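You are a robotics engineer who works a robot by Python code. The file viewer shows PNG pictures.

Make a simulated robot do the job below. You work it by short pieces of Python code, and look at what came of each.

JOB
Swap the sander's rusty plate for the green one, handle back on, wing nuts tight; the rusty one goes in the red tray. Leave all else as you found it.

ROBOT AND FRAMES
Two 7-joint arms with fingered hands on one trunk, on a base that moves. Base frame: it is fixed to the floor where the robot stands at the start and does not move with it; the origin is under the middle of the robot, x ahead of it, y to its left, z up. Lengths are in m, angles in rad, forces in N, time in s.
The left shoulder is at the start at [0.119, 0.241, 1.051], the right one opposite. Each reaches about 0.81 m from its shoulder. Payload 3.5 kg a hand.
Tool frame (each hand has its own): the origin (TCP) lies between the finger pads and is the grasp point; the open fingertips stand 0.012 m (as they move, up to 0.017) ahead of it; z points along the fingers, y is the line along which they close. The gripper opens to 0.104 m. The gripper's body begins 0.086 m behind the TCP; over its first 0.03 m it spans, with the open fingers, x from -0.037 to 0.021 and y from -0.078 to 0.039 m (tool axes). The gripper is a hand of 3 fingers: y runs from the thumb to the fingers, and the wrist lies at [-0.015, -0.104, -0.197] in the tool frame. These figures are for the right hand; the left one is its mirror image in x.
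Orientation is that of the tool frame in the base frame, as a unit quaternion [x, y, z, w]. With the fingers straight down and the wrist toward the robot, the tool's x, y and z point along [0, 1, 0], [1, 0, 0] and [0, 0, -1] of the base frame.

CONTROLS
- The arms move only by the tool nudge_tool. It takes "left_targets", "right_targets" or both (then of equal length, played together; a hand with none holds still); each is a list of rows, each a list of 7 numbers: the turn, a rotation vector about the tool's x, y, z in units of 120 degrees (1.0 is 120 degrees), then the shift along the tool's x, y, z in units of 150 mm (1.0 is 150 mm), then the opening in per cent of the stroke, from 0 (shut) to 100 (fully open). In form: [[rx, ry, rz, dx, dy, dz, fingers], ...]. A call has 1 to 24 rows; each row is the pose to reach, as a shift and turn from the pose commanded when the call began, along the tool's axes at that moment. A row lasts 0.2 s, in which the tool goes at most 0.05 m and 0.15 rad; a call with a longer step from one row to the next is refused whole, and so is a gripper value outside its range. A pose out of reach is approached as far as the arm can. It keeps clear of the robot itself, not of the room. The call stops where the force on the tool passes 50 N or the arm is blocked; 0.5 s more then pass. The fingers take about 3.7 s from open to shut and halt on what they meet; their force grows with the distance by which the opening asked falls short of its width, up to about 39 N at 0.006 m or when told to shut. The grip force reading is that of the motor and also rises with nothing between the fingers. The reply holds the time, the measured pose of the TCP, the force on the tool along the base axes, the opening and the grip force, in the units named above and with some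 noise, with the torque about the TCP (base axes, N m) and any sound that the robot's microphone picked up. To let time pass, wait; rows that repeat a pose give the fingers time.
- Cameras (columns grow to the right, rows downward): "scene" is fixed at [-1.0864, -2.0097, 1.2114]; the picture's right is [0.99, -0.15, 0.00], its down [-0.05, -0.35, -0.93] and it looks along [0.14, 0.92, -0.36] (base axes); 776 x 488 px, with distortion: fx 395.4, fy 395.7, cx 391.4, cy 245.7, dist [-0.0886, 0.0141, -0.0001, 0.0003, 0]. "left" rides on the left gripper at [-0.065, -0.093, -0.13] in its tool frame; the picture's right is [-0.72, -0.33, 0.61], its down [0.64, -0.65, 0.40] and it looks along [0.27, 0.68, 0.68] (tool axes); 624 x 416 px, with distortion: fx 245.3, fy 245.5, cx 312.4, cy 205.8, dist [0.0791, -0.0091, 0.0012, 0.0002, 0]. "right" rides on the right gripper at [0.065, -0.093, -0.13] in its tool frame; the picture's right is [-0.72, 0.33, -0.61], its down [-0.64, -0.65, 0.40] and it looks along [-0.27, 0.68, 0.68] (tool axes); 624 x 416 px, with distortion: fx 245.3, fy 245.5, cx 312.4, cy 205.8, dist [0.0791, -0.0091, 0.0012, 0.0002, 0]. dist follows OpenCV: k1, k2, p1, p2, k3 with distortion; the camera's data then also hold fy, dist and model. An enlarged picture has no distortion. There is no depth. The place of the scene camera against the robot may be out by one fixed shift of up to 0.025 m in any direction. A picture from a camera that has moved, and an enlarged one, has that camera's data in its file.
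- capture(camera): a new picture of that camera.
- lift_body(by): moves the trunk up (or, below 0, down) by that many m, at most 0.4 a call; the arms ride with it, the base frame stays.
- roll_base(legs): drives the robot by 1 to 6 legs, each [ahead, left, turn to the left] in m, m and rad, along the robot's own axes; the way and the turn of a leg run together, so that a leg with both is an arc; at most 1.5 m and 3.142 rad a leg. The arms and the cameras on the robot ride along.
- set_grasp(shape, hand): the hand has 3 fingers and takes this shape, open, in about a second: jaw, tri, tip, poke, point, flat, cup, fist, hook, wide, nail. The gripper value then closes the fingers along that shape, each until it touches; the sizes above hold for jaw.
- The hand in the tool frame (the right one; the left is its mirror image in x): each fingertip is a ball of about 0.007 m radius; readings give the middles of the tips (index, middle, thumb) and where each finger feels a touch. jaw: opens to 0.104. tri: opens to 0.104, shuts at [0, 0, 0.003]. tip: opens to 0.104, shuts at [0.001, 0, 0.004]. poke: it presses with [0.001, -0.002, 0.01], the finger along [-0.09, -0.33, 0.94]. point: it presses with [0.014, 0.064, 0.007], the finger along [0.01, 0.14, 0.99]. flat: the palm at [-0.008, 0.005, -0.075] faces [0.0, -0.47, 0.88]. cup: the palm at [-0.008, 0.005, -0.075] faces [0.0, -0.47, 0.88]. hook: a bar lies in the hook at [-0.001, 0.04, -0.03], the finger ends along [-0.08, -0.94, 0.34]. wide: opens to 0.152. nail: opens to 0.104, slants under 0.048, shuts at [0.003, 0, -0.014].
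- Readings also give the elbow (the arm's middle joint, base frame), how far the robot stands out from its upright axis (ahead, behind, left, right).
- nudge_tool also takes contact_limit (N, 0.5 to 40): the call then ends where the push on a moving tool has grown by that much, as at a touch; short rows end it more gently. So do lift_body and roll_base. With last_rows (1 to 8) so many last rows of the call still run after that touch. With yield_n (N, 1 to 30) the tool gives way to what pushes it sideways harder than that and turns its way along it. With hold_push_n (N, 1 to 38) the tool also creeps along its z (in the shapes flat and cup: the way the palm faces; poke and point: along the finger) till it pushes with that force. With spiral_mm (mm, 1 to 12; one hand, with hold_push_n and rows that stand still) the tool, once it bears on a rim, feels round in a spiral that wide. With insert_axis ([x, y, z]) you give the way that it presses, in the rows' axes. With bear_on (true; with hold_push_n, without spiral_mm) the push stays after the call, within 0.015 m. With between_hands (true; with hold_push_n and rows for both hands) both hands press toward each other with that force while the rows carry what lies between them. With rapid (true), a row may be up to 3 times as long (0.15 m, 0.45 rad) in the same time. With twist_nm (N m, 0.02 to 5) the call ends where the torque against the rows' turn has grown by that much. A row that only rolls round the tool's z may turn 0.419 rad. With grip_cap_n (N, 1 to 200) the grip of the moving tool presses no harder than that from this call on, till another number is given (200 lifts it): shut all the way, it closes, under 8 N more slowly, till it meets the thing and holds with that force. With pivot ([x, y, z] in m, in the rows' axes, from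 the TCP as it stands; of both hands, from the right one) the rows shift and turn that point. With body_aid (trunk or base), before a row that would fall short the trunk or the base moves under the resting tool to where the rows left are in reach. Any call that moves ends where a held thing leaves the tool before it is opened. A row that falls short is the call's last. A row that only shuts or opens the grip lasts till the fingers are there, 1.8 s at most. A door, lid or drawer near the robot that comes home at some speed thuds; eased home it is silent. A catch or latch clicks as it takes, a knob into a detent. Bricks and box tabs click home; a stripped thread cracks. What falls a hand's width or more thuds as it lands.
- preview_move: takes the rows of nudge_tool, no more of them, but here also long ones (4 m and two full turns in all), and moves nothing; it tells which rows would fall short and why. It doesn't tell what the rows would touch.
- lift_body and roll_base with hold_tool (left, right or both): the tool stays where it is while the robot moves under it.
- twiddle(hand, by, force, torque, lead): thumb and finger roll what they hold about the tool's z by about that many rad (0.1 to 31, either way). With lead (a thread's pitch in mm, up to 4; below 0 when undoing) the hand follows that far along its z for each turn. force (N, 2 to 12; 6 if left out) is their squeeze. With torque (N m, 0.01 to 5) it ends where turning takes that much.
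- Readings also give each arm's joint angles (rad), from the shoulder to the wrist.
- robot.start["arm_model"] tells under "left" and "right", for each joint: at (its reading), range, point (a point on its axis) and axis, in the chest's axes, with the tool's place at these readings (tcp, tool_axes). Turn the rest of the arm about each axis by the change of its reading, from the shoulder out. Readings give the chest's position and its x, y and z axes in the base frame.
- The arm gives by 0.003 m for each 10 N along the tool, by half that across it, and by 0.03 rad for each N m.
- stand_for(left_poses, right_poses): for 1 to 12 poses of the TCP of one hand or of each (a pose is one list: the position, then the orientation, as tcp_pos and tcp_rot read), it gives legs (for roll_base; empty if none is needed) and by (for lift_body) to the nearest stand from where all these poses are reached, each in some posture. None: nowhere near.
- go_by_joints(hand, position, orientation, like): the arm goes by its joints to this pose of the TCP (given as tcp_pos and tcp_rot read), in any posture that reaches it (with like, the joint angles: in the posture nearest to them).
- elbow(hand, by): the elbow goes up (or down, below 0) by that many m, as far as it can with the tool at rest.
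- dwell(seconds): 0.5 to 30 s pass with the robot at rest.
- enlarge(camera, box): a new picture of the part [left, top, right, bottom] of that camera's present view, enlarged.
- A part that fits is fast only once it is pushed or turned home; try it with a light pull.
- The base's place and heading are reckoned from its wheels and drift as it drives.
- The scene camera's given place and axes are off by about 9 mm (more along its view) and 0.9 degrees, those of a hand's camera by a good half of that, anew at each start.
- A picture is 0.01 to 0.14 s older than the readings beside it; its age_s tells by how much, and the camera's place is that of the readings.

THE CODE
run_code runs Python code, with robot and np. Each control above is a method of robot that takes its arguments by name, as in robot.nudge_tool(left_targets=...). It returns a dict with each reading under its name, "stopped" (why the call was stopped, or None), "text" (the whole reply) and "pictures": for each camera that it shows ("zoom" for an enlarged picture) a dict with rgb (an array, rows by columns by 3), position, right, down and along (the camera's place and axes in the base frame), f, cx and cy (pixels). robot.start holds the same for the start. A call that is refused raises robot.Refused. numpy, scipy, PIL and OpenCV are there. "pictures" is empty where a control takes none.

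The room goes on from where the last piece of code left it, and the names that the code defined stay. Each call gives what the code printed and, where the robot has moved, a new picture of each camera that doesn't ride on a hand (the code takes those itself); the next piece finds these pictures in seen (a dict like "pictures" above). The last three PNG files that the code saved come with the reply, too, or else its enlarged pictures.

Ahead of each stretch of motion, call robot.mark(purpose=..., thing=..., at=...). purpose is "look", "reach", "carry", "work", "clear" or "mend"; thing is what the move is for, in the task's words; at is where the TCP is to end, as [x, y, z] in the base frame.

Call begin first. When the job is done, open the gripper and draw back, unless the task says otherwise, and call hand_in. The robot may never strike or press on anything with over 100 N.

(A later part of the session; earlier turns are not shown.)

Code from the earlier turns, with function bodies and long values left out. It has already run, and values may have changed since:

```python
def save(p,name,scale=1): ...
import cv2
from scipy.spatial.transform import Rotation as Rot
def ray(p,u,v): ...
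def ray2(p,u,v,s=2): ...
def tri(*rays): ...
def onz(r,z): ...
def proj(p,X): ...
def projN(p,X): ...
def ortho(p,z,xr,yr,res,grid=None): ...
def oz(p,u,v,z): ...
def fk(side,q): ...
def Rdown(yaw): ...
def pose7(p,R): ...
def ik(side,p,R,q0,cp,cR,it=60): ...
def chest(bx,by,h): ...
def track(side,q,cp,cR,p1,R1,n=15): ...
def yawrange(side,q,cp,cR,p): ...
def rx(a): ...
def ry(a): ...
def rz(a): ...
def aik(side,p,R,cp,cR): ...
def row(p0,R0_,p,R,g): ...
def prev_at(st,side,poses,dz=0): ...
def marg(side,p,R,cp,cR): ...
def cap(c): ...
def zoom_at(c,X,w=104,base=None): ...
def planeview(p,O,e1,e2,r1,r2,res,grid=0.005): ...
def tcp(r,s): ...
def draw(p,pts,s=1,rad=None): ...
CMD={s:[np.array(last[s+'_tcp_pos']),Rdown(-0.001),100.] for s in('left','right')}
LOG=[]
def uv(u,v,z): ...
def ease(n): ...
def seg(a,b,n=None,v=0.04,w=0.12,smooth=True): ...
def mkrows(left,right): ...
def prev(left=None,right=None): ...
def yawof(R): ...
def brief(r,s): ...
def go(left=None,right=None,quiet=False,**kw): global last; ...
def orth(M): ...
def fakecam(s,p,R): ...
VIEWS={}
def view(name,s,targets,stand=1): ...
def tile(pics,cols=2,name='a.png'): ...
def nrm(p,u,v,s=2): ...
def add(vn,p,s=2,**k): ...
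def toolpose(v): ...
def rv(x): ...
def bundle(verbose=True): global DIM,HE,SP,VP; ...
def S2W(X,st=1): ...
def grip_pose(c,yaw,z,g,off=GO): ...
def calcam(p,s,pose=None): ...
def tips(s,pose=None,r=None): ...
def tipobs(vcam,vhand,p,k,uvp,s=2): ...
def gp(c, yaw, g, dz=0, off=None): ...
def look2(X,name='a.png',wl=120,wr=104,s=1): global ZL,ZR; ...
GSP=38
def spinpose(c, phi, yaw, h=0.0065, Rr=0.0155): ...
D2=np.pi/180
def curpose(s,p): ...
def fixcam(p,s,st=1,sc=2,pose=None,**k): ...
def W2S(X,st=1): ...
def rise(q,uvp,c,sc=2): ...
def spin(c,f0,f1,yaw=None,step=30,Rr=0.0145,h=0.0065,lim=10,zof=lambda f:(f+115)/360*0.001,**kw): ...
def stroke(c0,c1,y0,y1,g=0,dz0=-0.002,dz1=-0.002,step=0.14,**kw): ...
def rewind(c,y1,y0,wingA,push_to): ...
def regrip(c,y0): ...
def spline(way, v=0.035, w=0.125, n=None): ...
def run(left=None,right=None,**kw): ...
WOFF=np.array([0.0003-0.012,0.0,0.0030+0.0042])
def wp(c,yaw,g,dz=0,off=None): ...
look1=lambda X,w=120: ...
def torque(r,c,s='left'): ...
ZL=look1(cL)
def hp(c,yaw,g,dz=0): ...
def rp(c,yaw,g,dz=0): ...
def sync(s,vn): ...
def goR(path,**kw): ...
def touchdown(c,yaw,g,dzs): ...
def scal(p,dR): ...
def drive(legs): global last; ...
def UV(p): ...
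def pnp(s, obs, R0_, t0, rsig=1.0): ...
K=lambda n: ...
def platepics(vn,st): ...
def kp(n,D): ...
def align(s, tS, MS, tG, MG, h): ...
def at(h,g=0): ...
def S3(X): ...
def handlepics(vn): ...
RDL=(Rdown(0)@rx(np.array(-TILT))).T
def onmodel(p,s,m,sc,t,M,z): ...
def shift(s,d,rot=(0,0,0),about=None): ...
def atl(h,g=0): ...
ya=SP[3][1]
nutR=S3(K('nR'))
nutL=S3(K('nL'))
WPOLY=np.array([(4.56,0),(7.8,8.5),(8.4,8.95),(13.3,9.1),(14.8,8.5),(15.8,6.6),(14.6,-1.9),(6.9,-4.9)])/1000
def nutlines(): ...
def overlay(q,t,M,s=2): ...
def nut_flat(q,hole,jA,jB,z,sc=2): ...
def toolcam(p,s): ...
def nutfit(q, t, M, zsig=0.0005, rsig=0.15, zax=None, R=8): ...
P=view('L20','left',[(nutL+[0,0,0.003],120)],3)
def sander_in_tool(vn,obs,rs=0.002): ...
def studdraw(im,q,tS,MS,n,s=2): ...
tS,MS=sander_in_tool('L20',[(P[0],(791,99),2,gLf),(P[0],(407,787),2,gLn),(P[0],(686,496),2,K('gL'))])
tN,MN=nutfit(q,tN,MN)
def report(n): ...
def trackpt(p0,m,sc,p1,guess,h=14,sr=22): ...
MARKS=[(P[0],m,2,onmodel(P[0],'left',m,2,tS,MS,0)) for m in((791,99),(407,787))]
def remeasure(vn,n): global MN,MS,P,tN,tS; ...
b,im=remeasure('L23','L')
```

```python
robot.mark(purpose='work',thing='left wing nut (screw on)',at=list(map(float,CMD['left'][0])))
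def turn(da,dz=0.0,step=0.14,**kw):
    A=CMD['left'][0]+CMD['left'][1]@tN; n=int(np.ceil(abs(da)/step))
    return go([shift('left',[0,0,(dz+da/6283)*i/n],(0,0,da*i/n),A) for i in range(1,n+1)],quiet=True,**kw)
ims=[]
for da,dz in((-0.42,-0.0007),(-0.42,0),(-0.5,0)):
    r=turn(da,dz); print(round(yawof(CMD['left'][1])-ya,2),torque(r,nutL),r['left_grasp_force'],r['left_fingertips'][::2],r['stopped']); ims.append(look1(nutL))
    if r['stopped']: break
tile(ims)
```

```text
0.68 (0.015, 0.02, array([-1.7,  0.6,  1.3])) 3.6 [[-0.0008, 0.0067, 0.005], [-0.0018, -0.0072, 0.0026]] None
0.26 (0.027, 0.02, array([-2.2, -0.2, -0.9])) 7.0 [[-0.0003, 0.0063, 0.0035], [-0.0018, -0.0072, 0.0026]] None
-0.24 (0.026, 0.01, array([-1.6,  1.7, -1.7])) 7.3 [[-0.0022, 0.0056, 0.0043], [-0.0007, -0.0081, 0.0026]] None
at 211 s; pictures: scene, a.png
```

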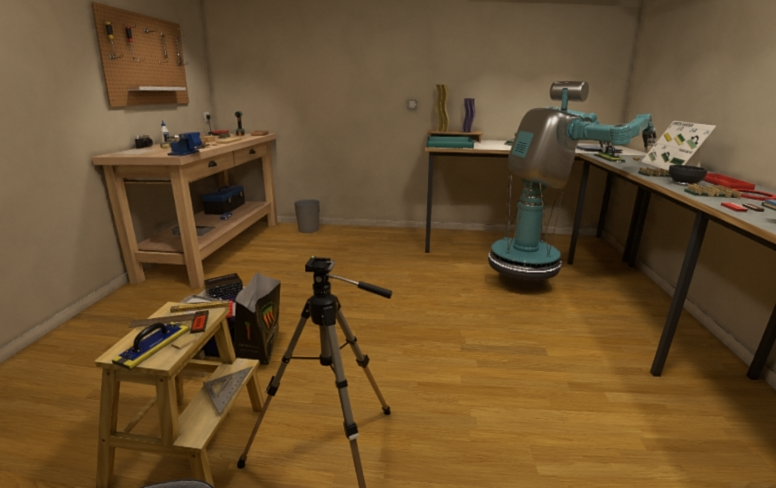

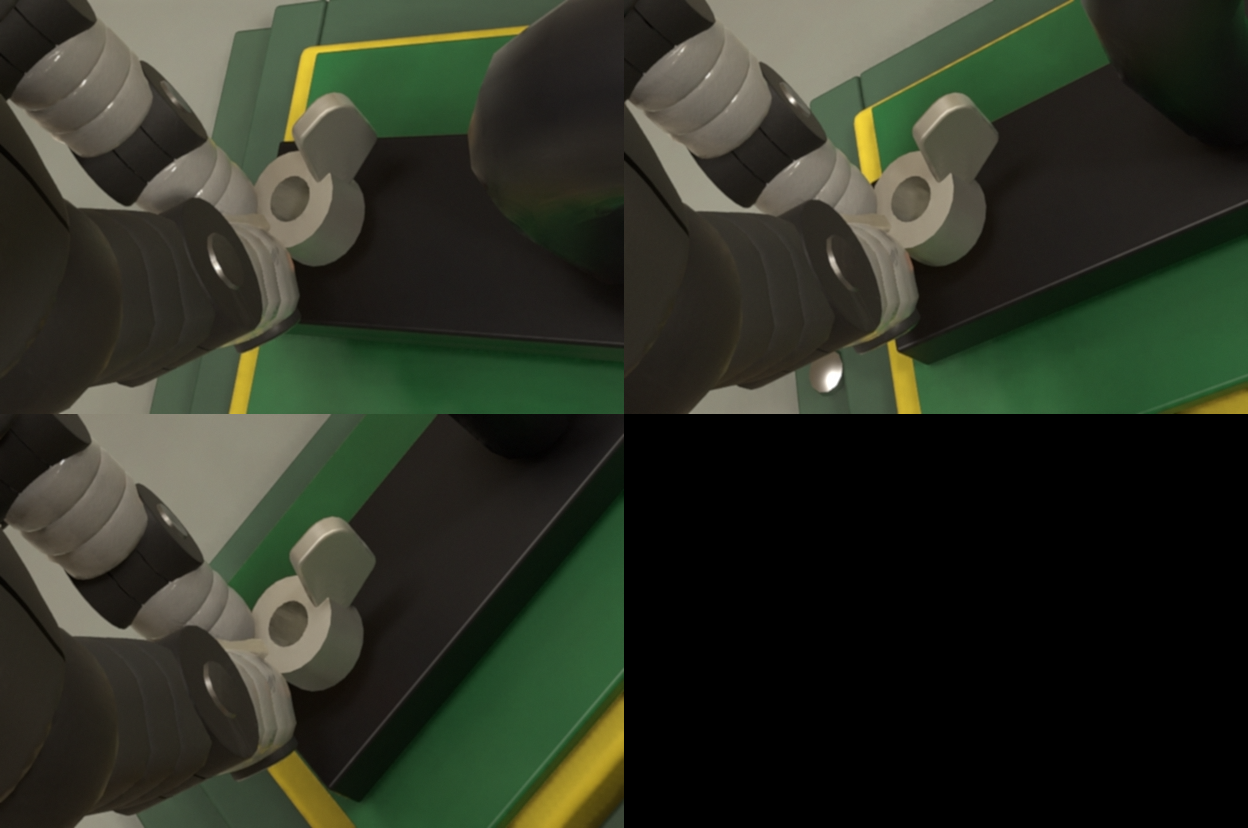

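```python
import inspect
print(WOFF)
look2(nutL+[0,0,0.006],s=2)
save(cap('left'),'c.png',1)
```

```text
[-0.0117  0.      0.0072]
at 211 s; pictures: a.png, b.png, c.png
```

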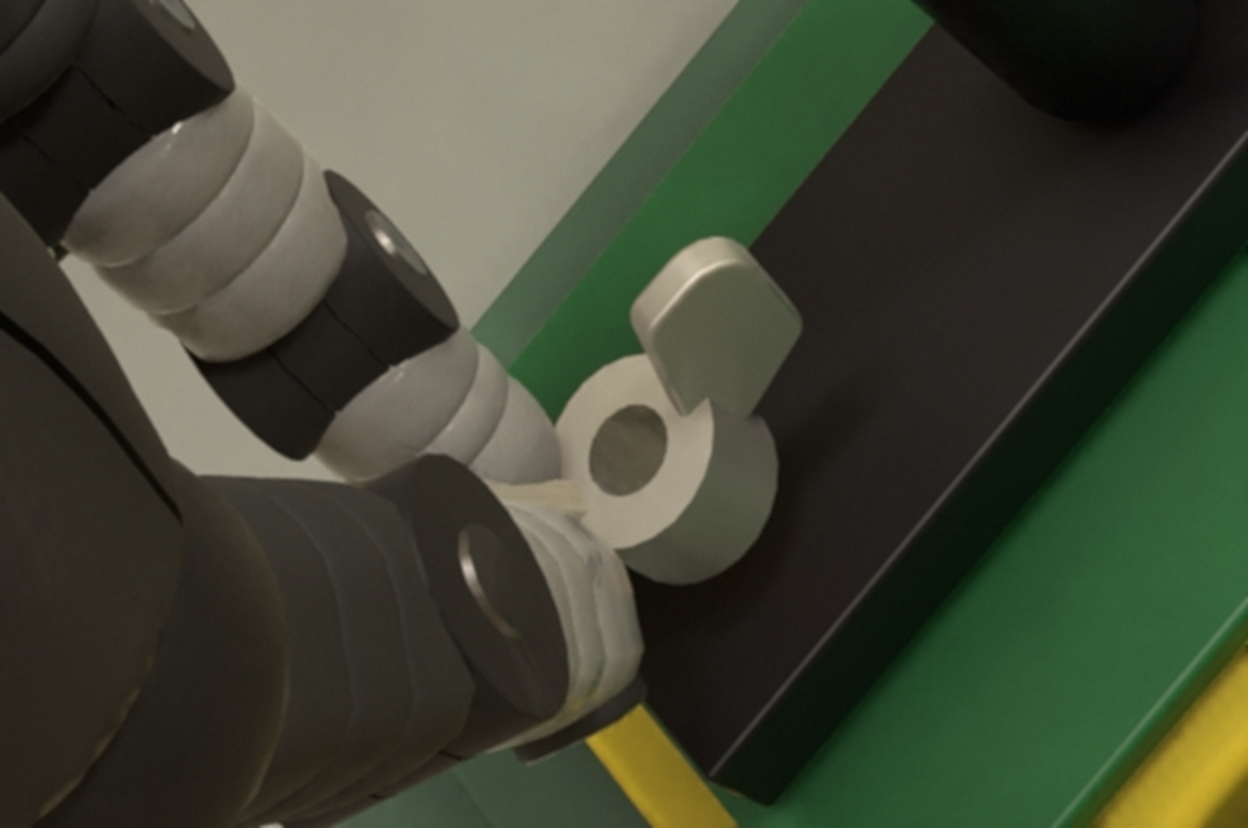

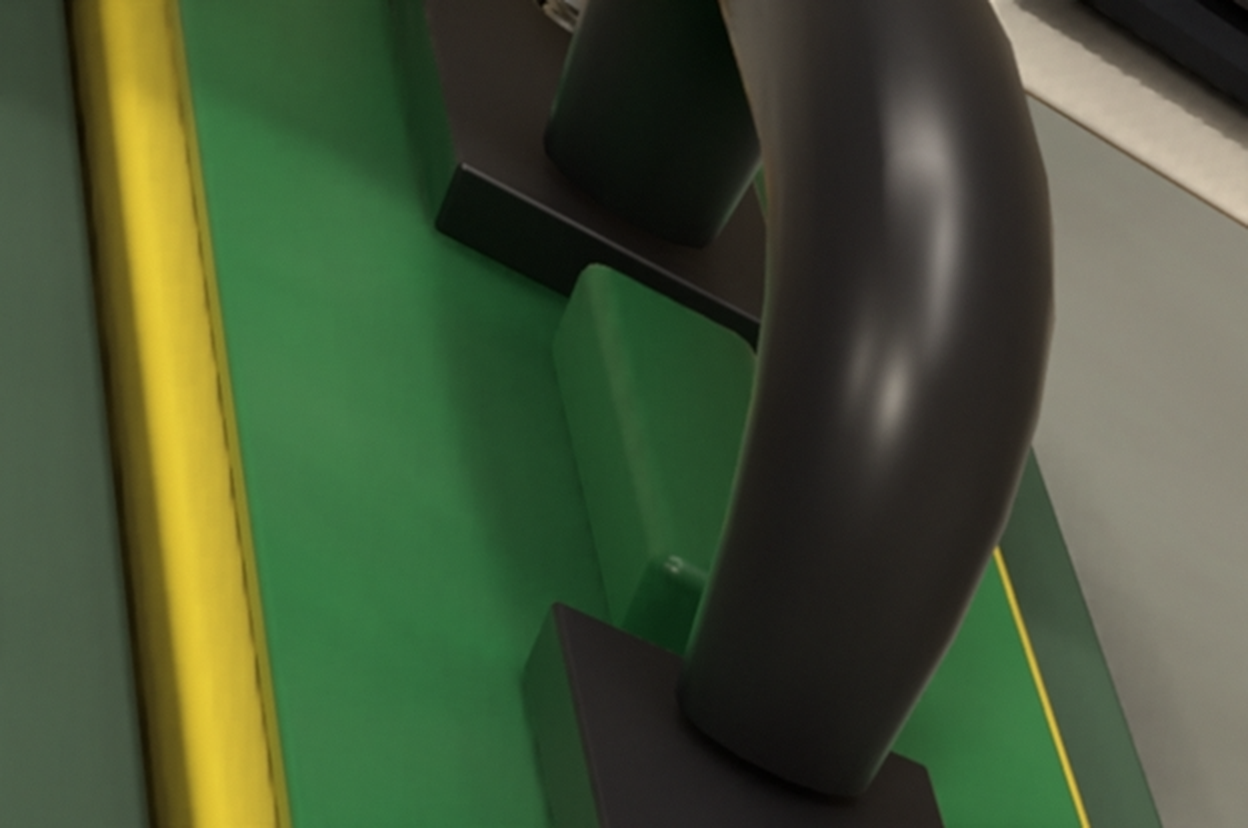

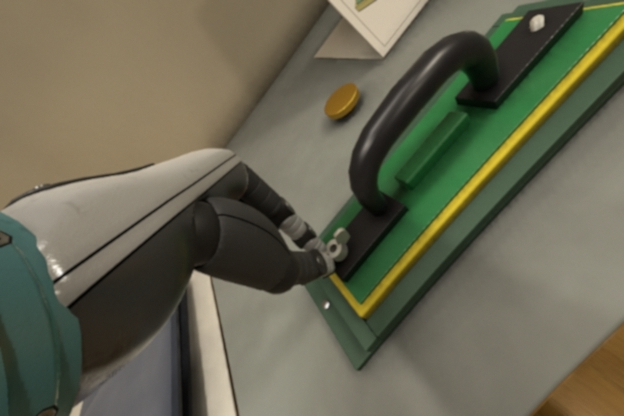

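```python
zofL=lambda f: max(0.0,0.0038+(f-115)/360*0.001)
p0=spinpose(nutL+[0,0,0.0038],143*D2,ya,0.006,0.0145)
robot.mark(purpose="work",thing="left wing nut (screw down)",at=[float(x) for x in spinpose(nutL,180*D2,ya,0.006,0.0145)[0]])
c=CMD['left']; o=[c[0].copy(),c[1].copy(),GSP]
r=go([o])
r=go(seg(o,p0,n=3),contact_limit=8)
if not r['stopped']:
    r=spin(nutL,143,-200,ya,step=28,Rr=0.0145,h=0.006,lim=10,zof=zofL)
look2(nutL+[0,0,0.006],s=2); save(ZL,'b.png',1)
import os; os.remove('b.png')
```

```text
left t 212.6 p [0.7793 0.4327 0.9004] err mm [-1.2 -0.5  1.8] rot [ 0.001  0.001 -0.003] F [0.1, -0.9, -0.7] M [-0.01, 0.03, 0.03] w 0.0373 g 0.0
   tips [[-0.0004, 0.0267, 0.0042], [0.0091, -0.0045, -0.047], [0.0005, -0.0278, 0.0031]] q [2.187, 0.876, -1.859, 1.937, -1.812, 0.885, -2.449] el [0.5178, 0.7261, 1.1152]
    None {'left_mean force': [-0.3, 0.01, -0.21], "left joints allow a turn about the tool's z of": [0.175, -5.76]}
left t 213.7 p [0.7887 0.4261 0.9038] err mm [-2.   0.3  1.8] rot [ 0.001 -0.001  0.003] F [0.1, -0.5, 0.6] M [0.0, 0.0, 0.01] w 0.0371 g 0.1
   tips [[-0.0004, 0.0267, 0.0042], [0.0091, -0.0045, -0.047], [0.0005, -0.0278, 0.0031]] q [2.22, 0.792, -1.881, 1.95, -1.957, 1.012, -2.082] el [0.5328, 0.7056, 1.1253]
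    None {"left joints allow a turn about the tool's z of": [0.524, -2.967]}
left t 217.6 p [0.7852 0.4233 0.9021] err mm [-2.5  0.5  1. ] rot [ 0.001 -0.001  0.003] F [-1.4, -2.3, -0.6] M [-0.03, -0.02, 0.04] w 0.0406 g 0.0
   tips [[-0.0004, 0.0267, 0.0042], [0.0091, -0.0045, -0.047], [0.0002, -0.0301, 0.0031]] q [2.217, 0.787, -1.88, 1.96, -1.965, 1.019, -2.065] el [0.5322, 0.7049, 1.1245]
    None {'left_touch': [None, None, [0.0048, -0.0255, 0.0027]], "left joints allow a turn about the tool's z of": [0.524, -3.142]}
at 218 s; pictures: scene, a.png
```

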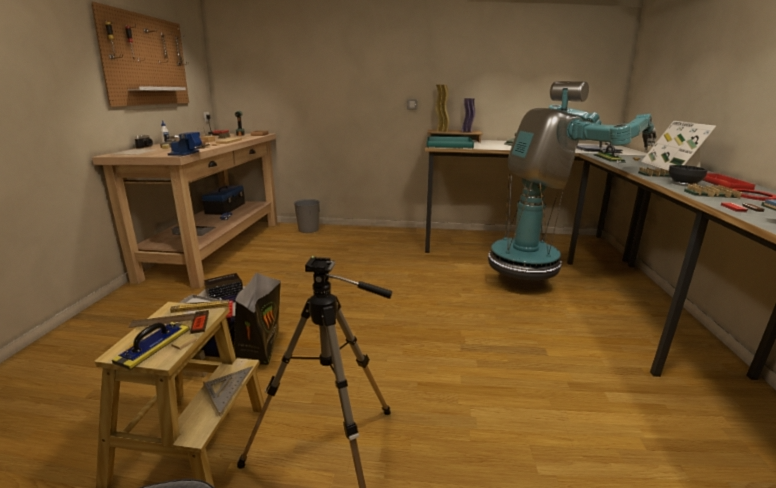

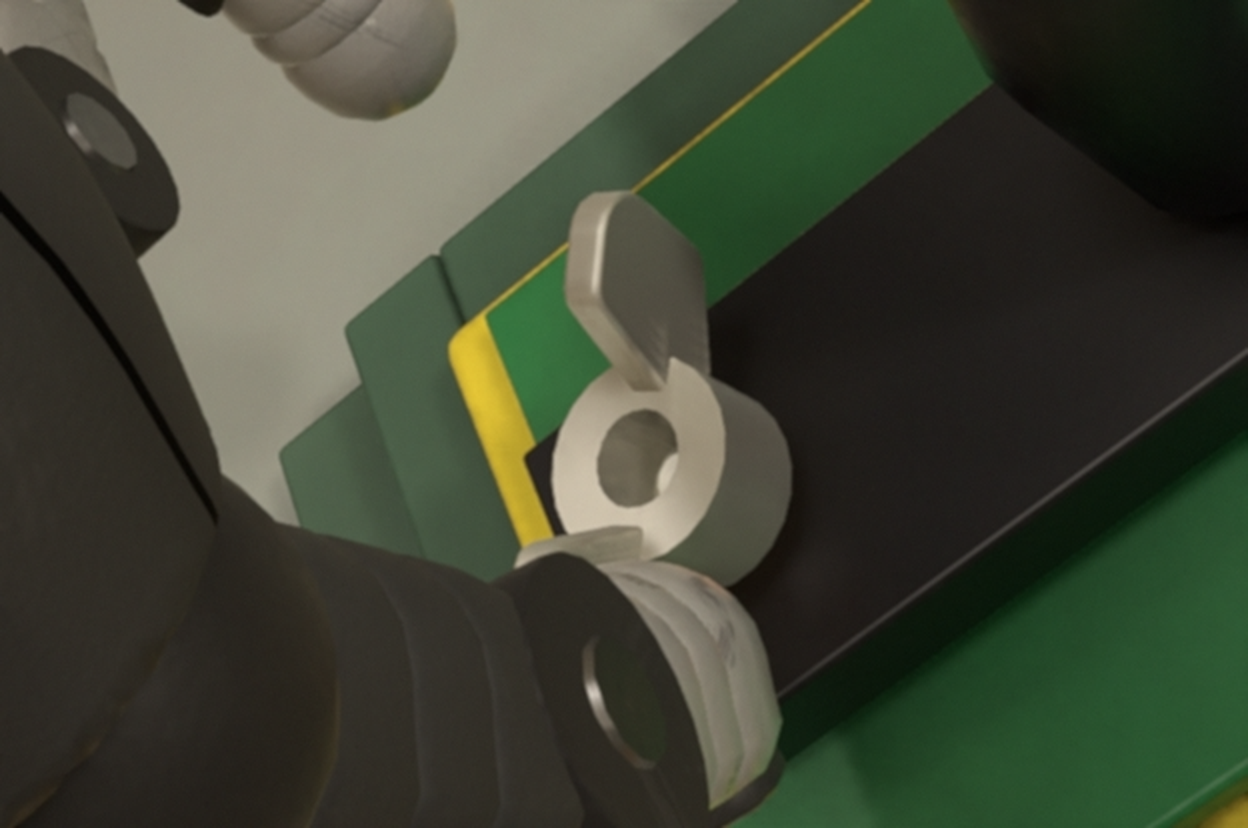

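```python
r=spin(nutL,-200,-1220,ya,step=30,Rr=0.0145,h=0.006,lim=9,zof=zofL)
print(torque(r,nutL))
q=look1(nutL+[0,0,0.004]); save(q,'a.png',2)
```

```text
left t 225.8 p [0.7875 0.4218 0.9014] err mm [-0.2 -1.   2.3] rot [ 0.001 -0.001  0.003] F [-0.2, -1.8, -0.2] M [0.01, 0.0, 0.07] w 0.0406 g 0.1
   tips [[-0.0004, 0.0267, 0.0042], [0.0091, -0.0045, -0.047], [0.0005, -0.0303, 0.0032]] q [2.203, 0.785, -1.873, 1.955, -1.974, 1.019, -2.066] el [0.5323, 0.7036, 1.1219]
    None {'left_touch': [None, None, [0.0046, -0.0257, 0.003]], "left joints allow a turn about the tool's z of": [0.524, -2.967]}
left t 229.3 p [0.7837 0.408  0.8992] err mm [-2.7 -0.3  0.9] rot [ 0.001 -0.001  0.003] F [0.6, -2.2, 0.3] M [0.05, -0.04, 0.06] w 0.0401 g 0.0
   tips [[-0.0004, 0.0267, 0.0042], [0.0091, -0.0045, -0.047], [-0.0019, -0.0302, 0.0027]] q [2.203, 0.745, -1.878, 1.953, -1.986, 1.025, -2.023] el [0.5428, 0.6943, 1.1248]
    None {'left_touch': [None, None, [0.0062, -0.0321, 0.0018]], "left joints allow a turn about the tool's z of": [0.524, -2.967]}
(-0.013, 0.06, array([ 0.6, -2.2,  0.3]))
at 229 s; pictures: scene, a.png
```

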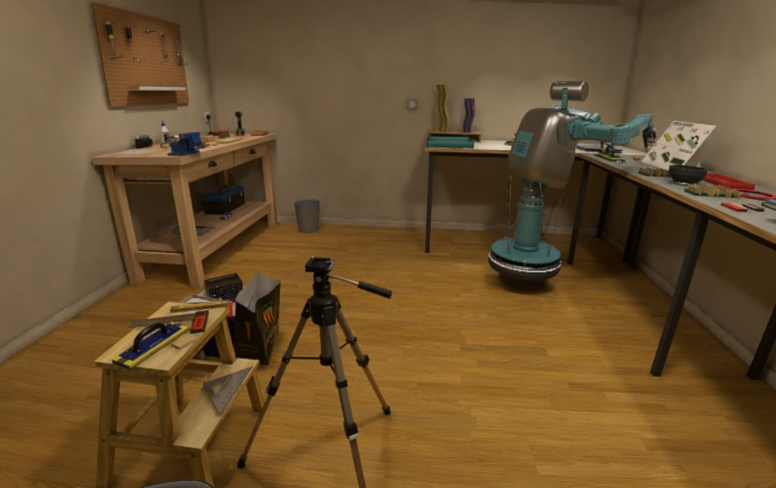

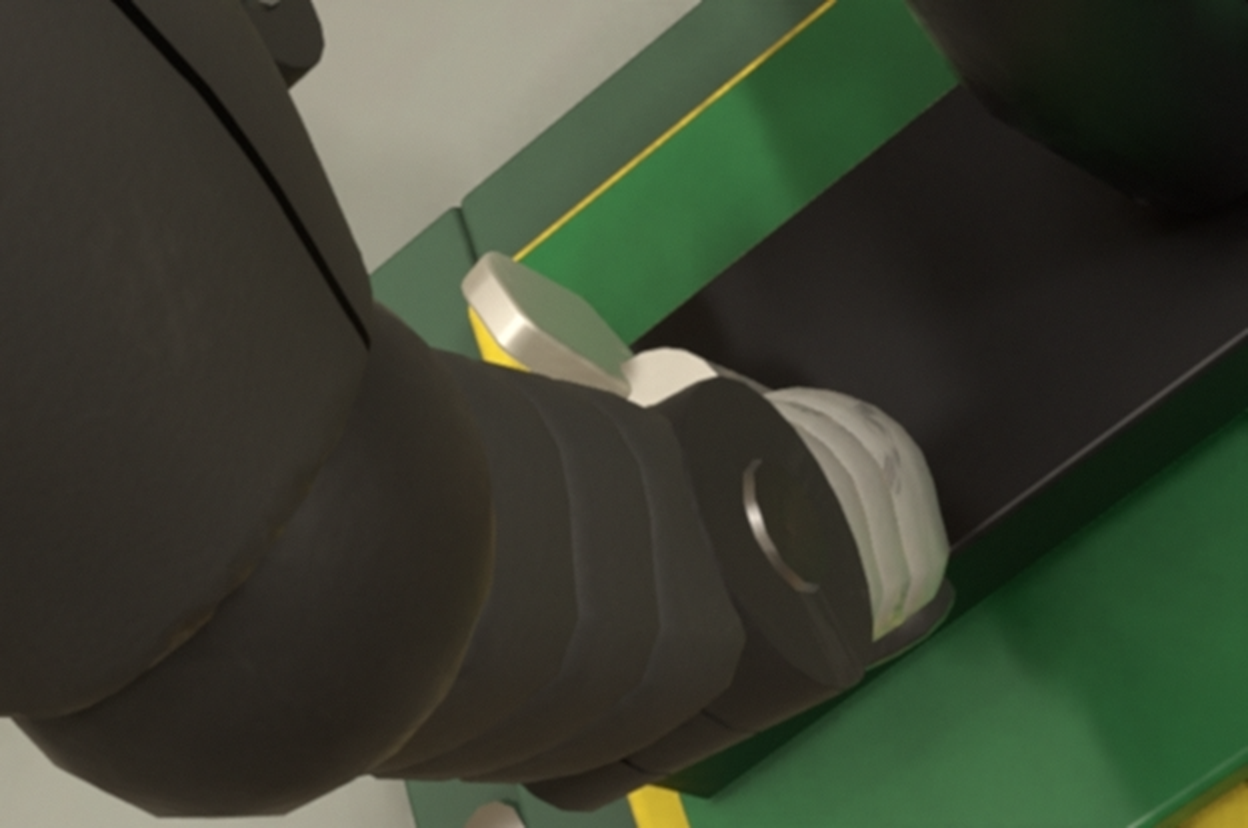

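```python
r=spin(nutL,-1220,-1300,ya,step=14,Rr=0.0145,h=0.006,lim=5,zof=zofL)
print(torque(r,nutL)); print(r['text'][-600:])
q=look1(nutL+[0,0,0.004]); save(q,'a.png',2)
```

```text
left t 231.2 p [0.7895 0.4253 0.9006] err mm [-1.8 -1.   2.4] rot [-0.001  0.     0.003] F [-2.9, -2.9, -0.1] M [-0.01, 0.06, 0.09] w 0.0388 g 0.1
   tips [[-0.0004, 0.0267, 0.0042], [0.0091, -0.0045, -0.047], [-0.0012, -0.0289, 0.0033]] q [2.201, 0.787, -1.881, 1.943, -1.972, 1.005, -2.079] el [0.5327, 0.7067, 1.1222]
    None {'left_touch': [None, None, [0.0028, -0.0239, 0.0033]], "left joints allow a turn about the tool's z of": [0.524, -2.967]}
(-0.035, 0.09, array([-2.9, -2.9, -0.1]))
right_gripper_width: 0.0306
right_grasp_force: 0.0
right_shape: jaw
right_fingertips: [[0.0064, 0.0217, 0.0043], [-0.0108, 0.0232, 0.0037], [0.0002, -0.0239, 0.0035]]
right_joint angles: [1.894, 1.639, -1.351, 2.243, -1.59, 0.74, -2.93]
right_elbow: [0.3126, -0.2723, 1.0563]
left joints allow a turn about the tool's z of: [0.524, -2.967]
trunk travel left (down, up): [-0.15, 0.604]
robot x, y, heading: [0.1892, 0.2733, -0.009]
stands out: [0.645, 0.24, 0.504, 0.608]
chest position: [0.2894, 0.2717, 1.0578]
chest axes: [[0.961, -0.0074, -0.2764], [0.0078, 1.0, 0.0003], [0.2764, -0.0025, 0.961]]
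at 231 s; pictures: scene, a.png
```

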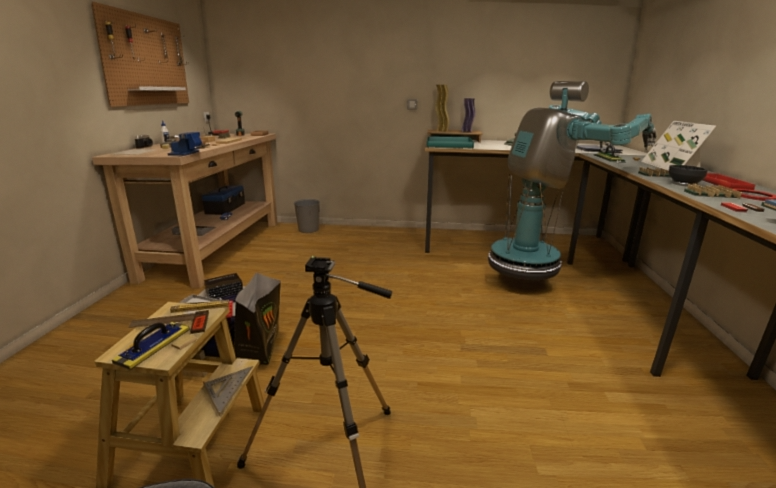

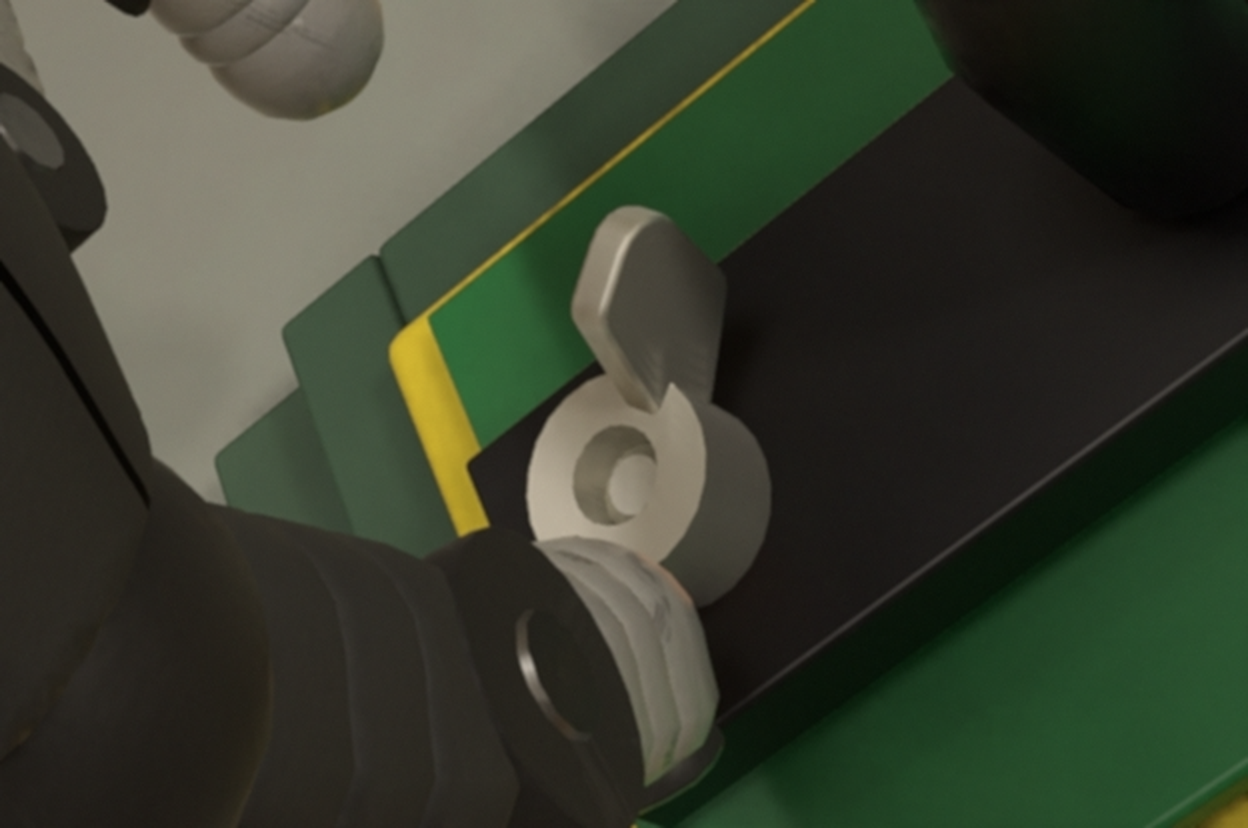

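```python
qA=q
r=spin(nutL,-1300,-1345,ya,step=9,Rr=0.0145,h=0.0055,lim=8,zof=zofL)
print(torque(r,nutL))
q=look1(nutL+[0,0,0.004]); save(q,'a.png',2)
```

```text
left t 232.7 p [0.7977 0.4269 0.8996] err mm [-4.4 -1.7  1.9] rot [-0.     0.003 -0.   ] F [-7.5, -3.0, 0.9] M [-0.01, 0.05, 0.09] w 0.0401 g 0.0
   tips [[-0.0004, 0.0267, 0.0042], [0.0091, -0.0045, -0.047], [-0.0002, -0.0317, 0.0037]] q [2.192, 0.778, -1.88, 1.899, -1.955, 0.993, -2.114] el [0.5367, 0.7044, 1.122]
    None {'left_touch': [None, None, [0.0014, -0.0251, 0.0034]], "left joints allow a turn about the tool's z of": [0.524, -2.793]}
(-0.032, 0.09, array([-7.5, -3. ,  0.9]))
at 233 s; pictures: scene, a.png
```

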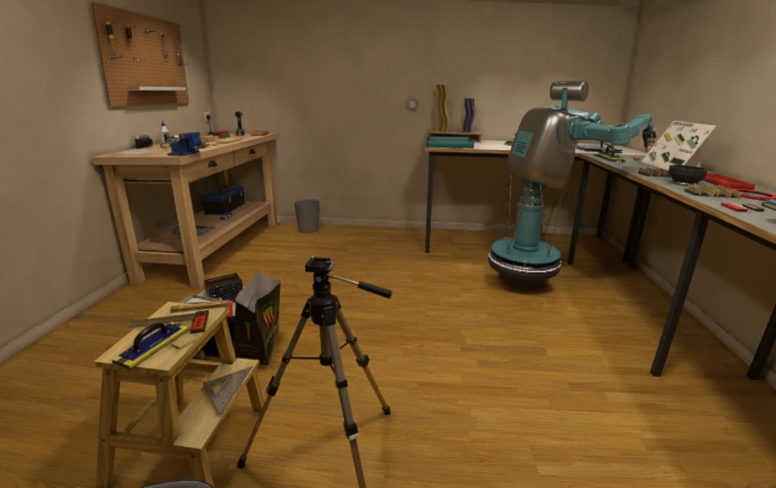

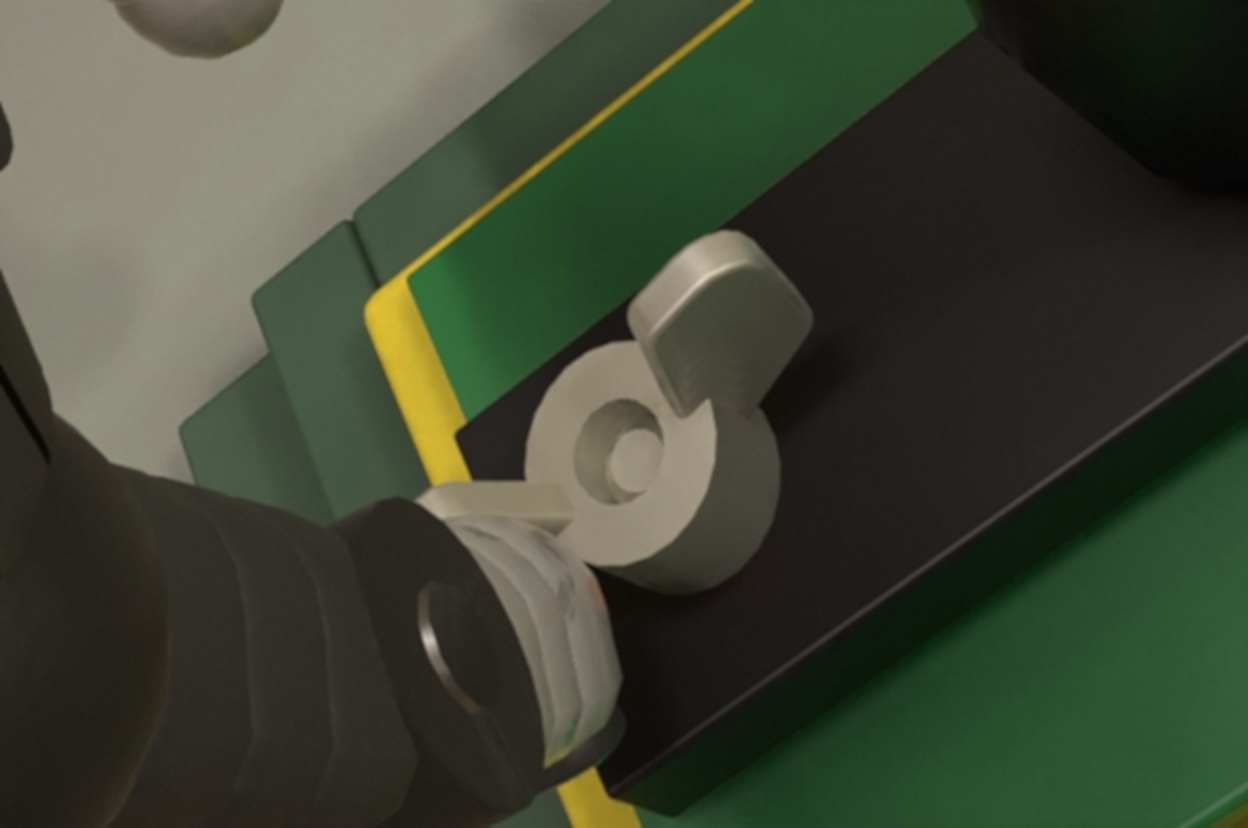

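```python
print(WPOLY, RDL, MN)
def thumb_torque(r,c):
    p,R=tcp(r,'left'); t=r['left_touch'][2]
    F=np.array(r.get('left_mean force',r['left_force'])); x=p+R@np.array(t)
    return np.round((x-c)*1000,1), round(float(np.cross(x-c,F)[2]),3)
for k in (-3,-2,-1): print(thumb_torque(LOG[k][0],nutL))
qB=q
def wingang(q,hole,tipuv,c,h=0.0093):
    a=onz(ray2(q,*hole,2),c[2]); b=onz(ray2(q,*tipuv,2),c[2]+h); d=b-a
    return round(float(np.degrees(np.arctan2(d[1],d[0])-ya)%180),1),round(float(np.linalg.norm(d[:2])*1000),1)
print(wingang(qA,(615,474),(605,265),nutL),wingang(qB,(618,452),(670,283),nutL))
```

```text
[[ 0.0046  0.    ]
 [ 0.0078  0.0085]
 [ 0.0084  0.0089]
 [ 0.0133  0.0091]
 [ 0.0148  0.0085]
 [ 0.0158  0.0066]
 [ 0.0146 -0.0019]
 [ 0.0069 -0.0049]] [[ 0.      1.      0.    ]
 [ 0.9982  0.      0.06  ]
 [ 0.06    0.     -0.9982]] [[-0.0369  0.9993 -0.0077]
 [ 0.9978  0.0373  0.0545]
 [ 0.0548 -0.0057 -0.9985]]
(array([-19.4,   0.7,   7. ]), 0.042)
(array([-6.5, 12.5,  7.5]), 0.055)
(array([ 0.2, 13.1,  6.4]), 0.098)
(124.4, 11.3) (96.4, 11.4)
at 233 s; pictures: none, as the robot has not moved
```

```python
robot.mark(purpose="work",thing="left wing nut (tighten)",at=[float(x) for x in shift('left',[0.012,-0.004,0])[0]])
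r=go([shift('left',[0.012*s,-0.004*s*(0.5+0.5*s),-0.001*s]) for s in np.arange(1,7)/6],contact_limit=8)
print(thumb_torque(r,nutL))
q=look1(nutL+[0,0,0.004]); save(q,'a.png',2)
```

```text
left t 234.6 p [0.802  0.4253 0.8986] err mm [-10.6   3.7   1.9] rot [0.005 0.012 0.001] F [-11.1, 5.5, 4.0] M [0.07, 0.17, 0.02] w 0.0379 g 0.1
   tips [[-0.0004, 0.0267, 0.0042], [0.0091, -0.0045, -0.047], [0.0021, -0.0274, 0.0028]] q [2.187, 0.757, -1.874, 1.869, -1.934, 1.0, -2.131] el [0.5385, 0.6968, 1.1203]
    stopped in row 6 (left hand): the force on the tool changed by as much as was asked; the commanded pose now lies on the row's line, as far along as the tool got {'left_touch': [None, None, [-0.0003, -0.0218, 0.0028]], "left joints allow a turn about the tool's z of": [0.524, -2.618], 'stopped in row 6 (left hand)': "the force on the tool changed by as much as was asked; the commanded pose now lies on the row's line, as far along as the tool got"}
(array([7.1, 9. , 6.4]), 0.139)
at 235 s; pictures: scene, a.png
```

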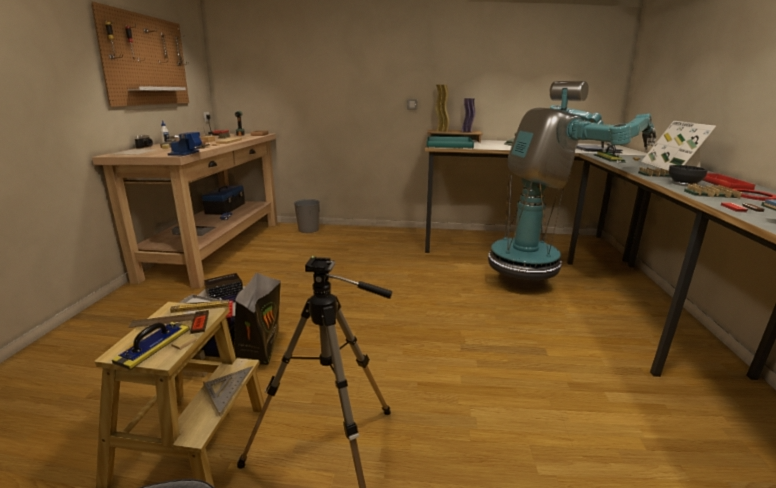

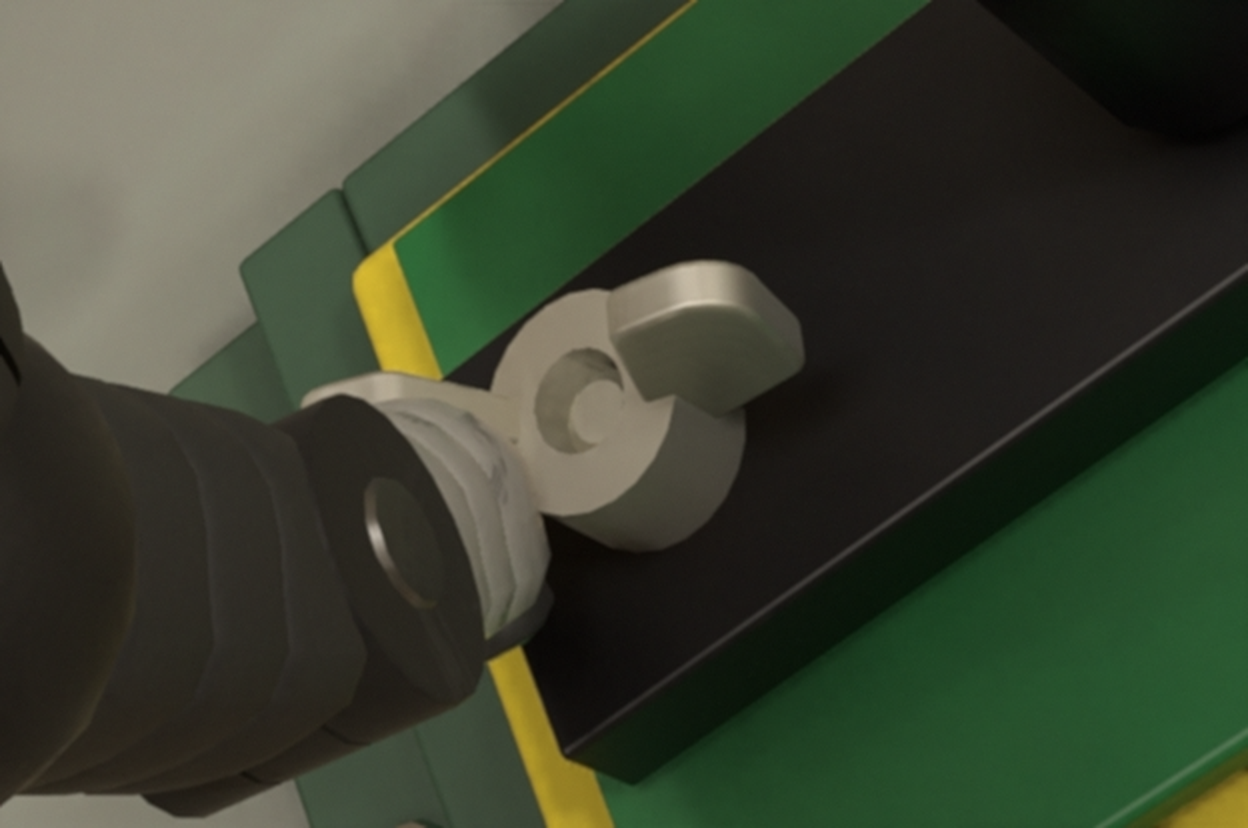

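```python
qC=q
print(wingang(qC,(579,400),(690,283),nutL))
b=cap('right'); save(b,'a.png',2)
b2=cap('left'); save(b2,'b.png',2)
z=robot.enlarge(camera='scene',box=[625,112,725,176])['pictures']['zoom']; save(z,'c.png',1)
print(list(VIEWS.keys()))
print([f for f in os.listdir('.') if f.endswith('png')])
```

```text
(75.0, 13.7)
['R1', 'L1', 'R0', 'L0', 'L2', 'R2', 'L3', 'R3', 'L4', 'L5', 'L6', 'LN', 'L7', 'L8', 'L9', 'R4', 'L10', 'R5', 'R6', 'R7', 'R8', 'R9', 'R10', 'L11', 'R11', 'L12', 'R12', 'R13', 'L13', 'R14', 'L14', 'L15', 'L16', 'L17', 'L18', 'L19', 'L20', 'L21', 'L22', 'L23']
['r.png', 'a.png', 'c.png', 'l.png', 'z.png', 'b.png']
at 235 s; pictures: a.png, b.png, c.png
```

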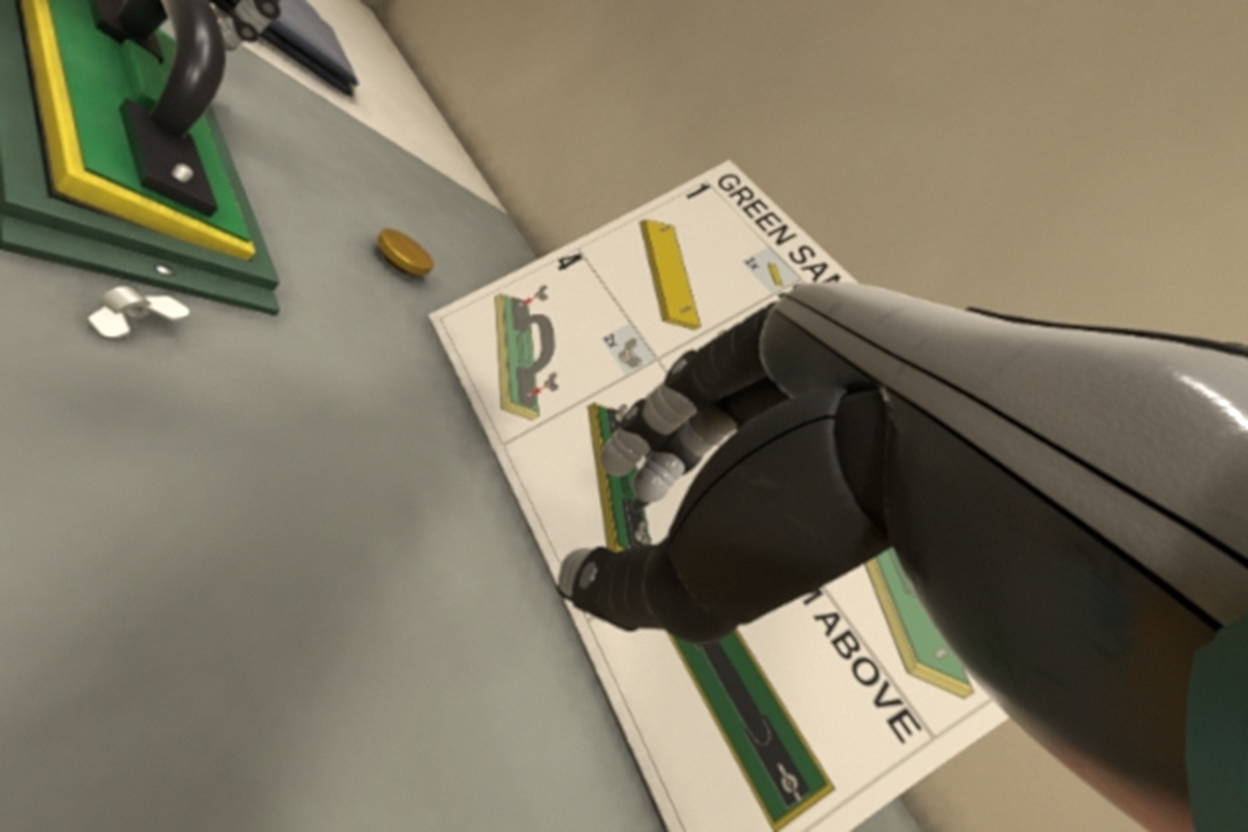

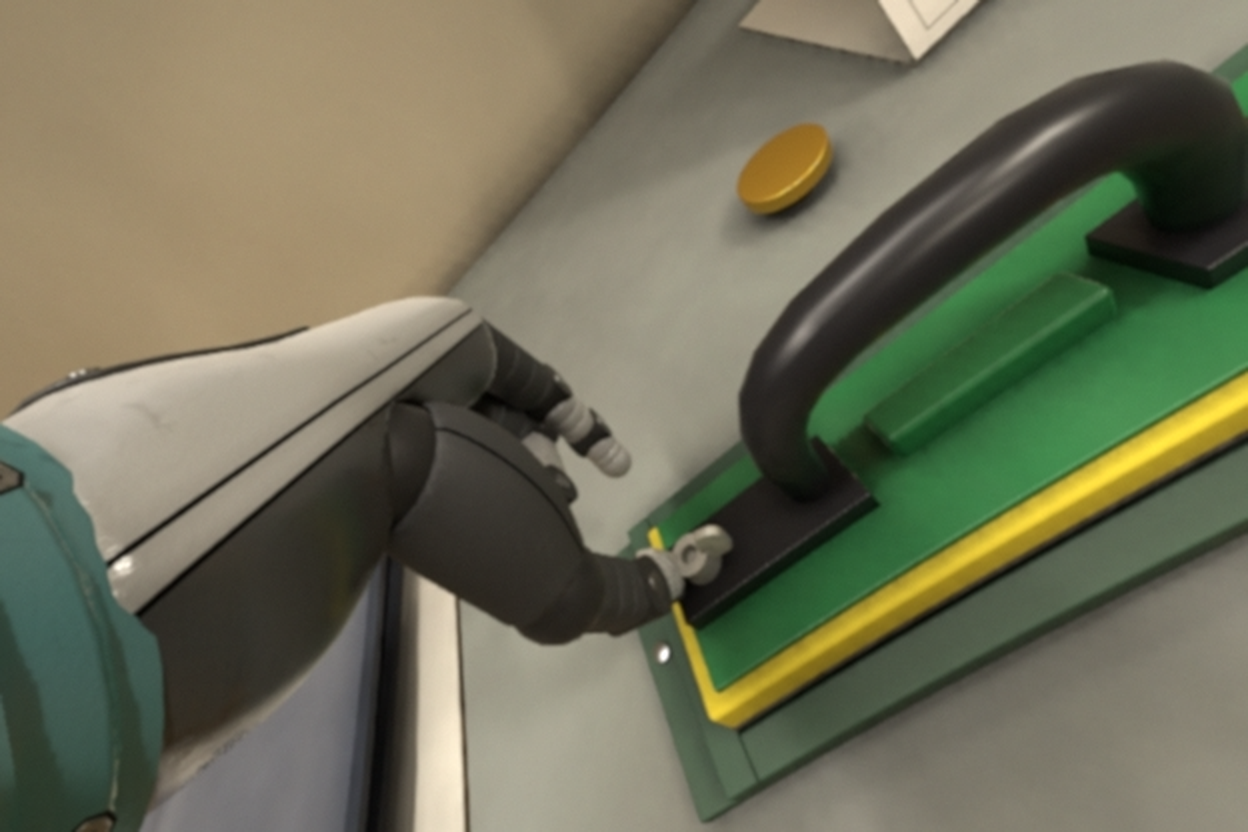

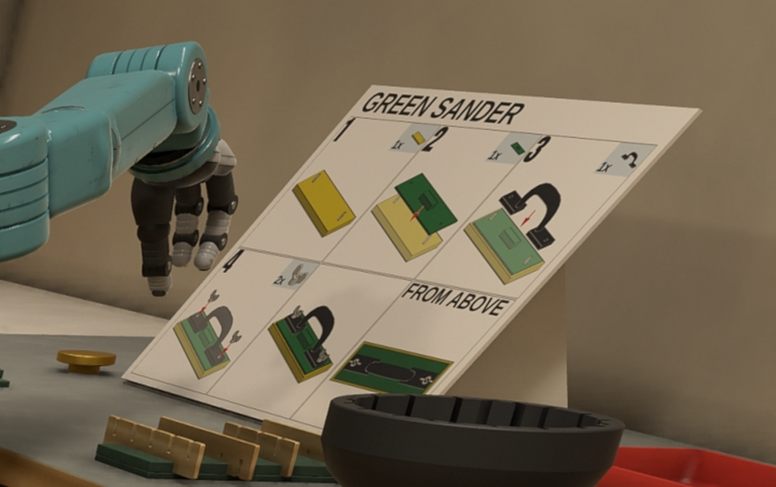

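```python
def tight_rows(c,da,push,n):
    out=[]
    for i in range(1,n+1):
        p,R,g=shift('left',[0,0,-0.001*i/n],(0,0,da*i/n),c); y=R[:,1].copy(); y[2]=0
        out.append([p+y*push*i/n,R,g])
    return out
r=go(tight_rows(nutL,-0.40,0.005,6),contact_limit=12)
print(thumb_torque(r,nutL), [k for k in r if 'sound' in k or 'hear' in k])
q=look1(nutL+[0,0,0.004]); save(q,'a.png',2); qD=q
```

```text
left t 236.5 p [0.8061 0.4139 0.9011] err mm [1.  2.9 3.5] rot [ 0.006  0.005 -0.002] F [-10.4, 10.6, 9.3] M [0.23, 0.24, -0.06] w 0.0391 g 0.0
   tips [[-0.0004, 0.0267, 0.0042], [0.0091, -0.0045, -0.047], [0.0, -0.0313, 0.0029]] q [2.124, 0.78, -1.812, 1.738, -1.62, 0.829, -2.779] el [0.5393, 0.706, 1.1093]
    None {'left_touch': [None, None, [-0.001, -0.0261, 0.0034]], "left joints allow a turn about the tool's z of": [0.0, -2.967]}
(array([11.3,  7.5,  7.9]), 0.197) []
at 237 s; pictures: scene, a.png
```

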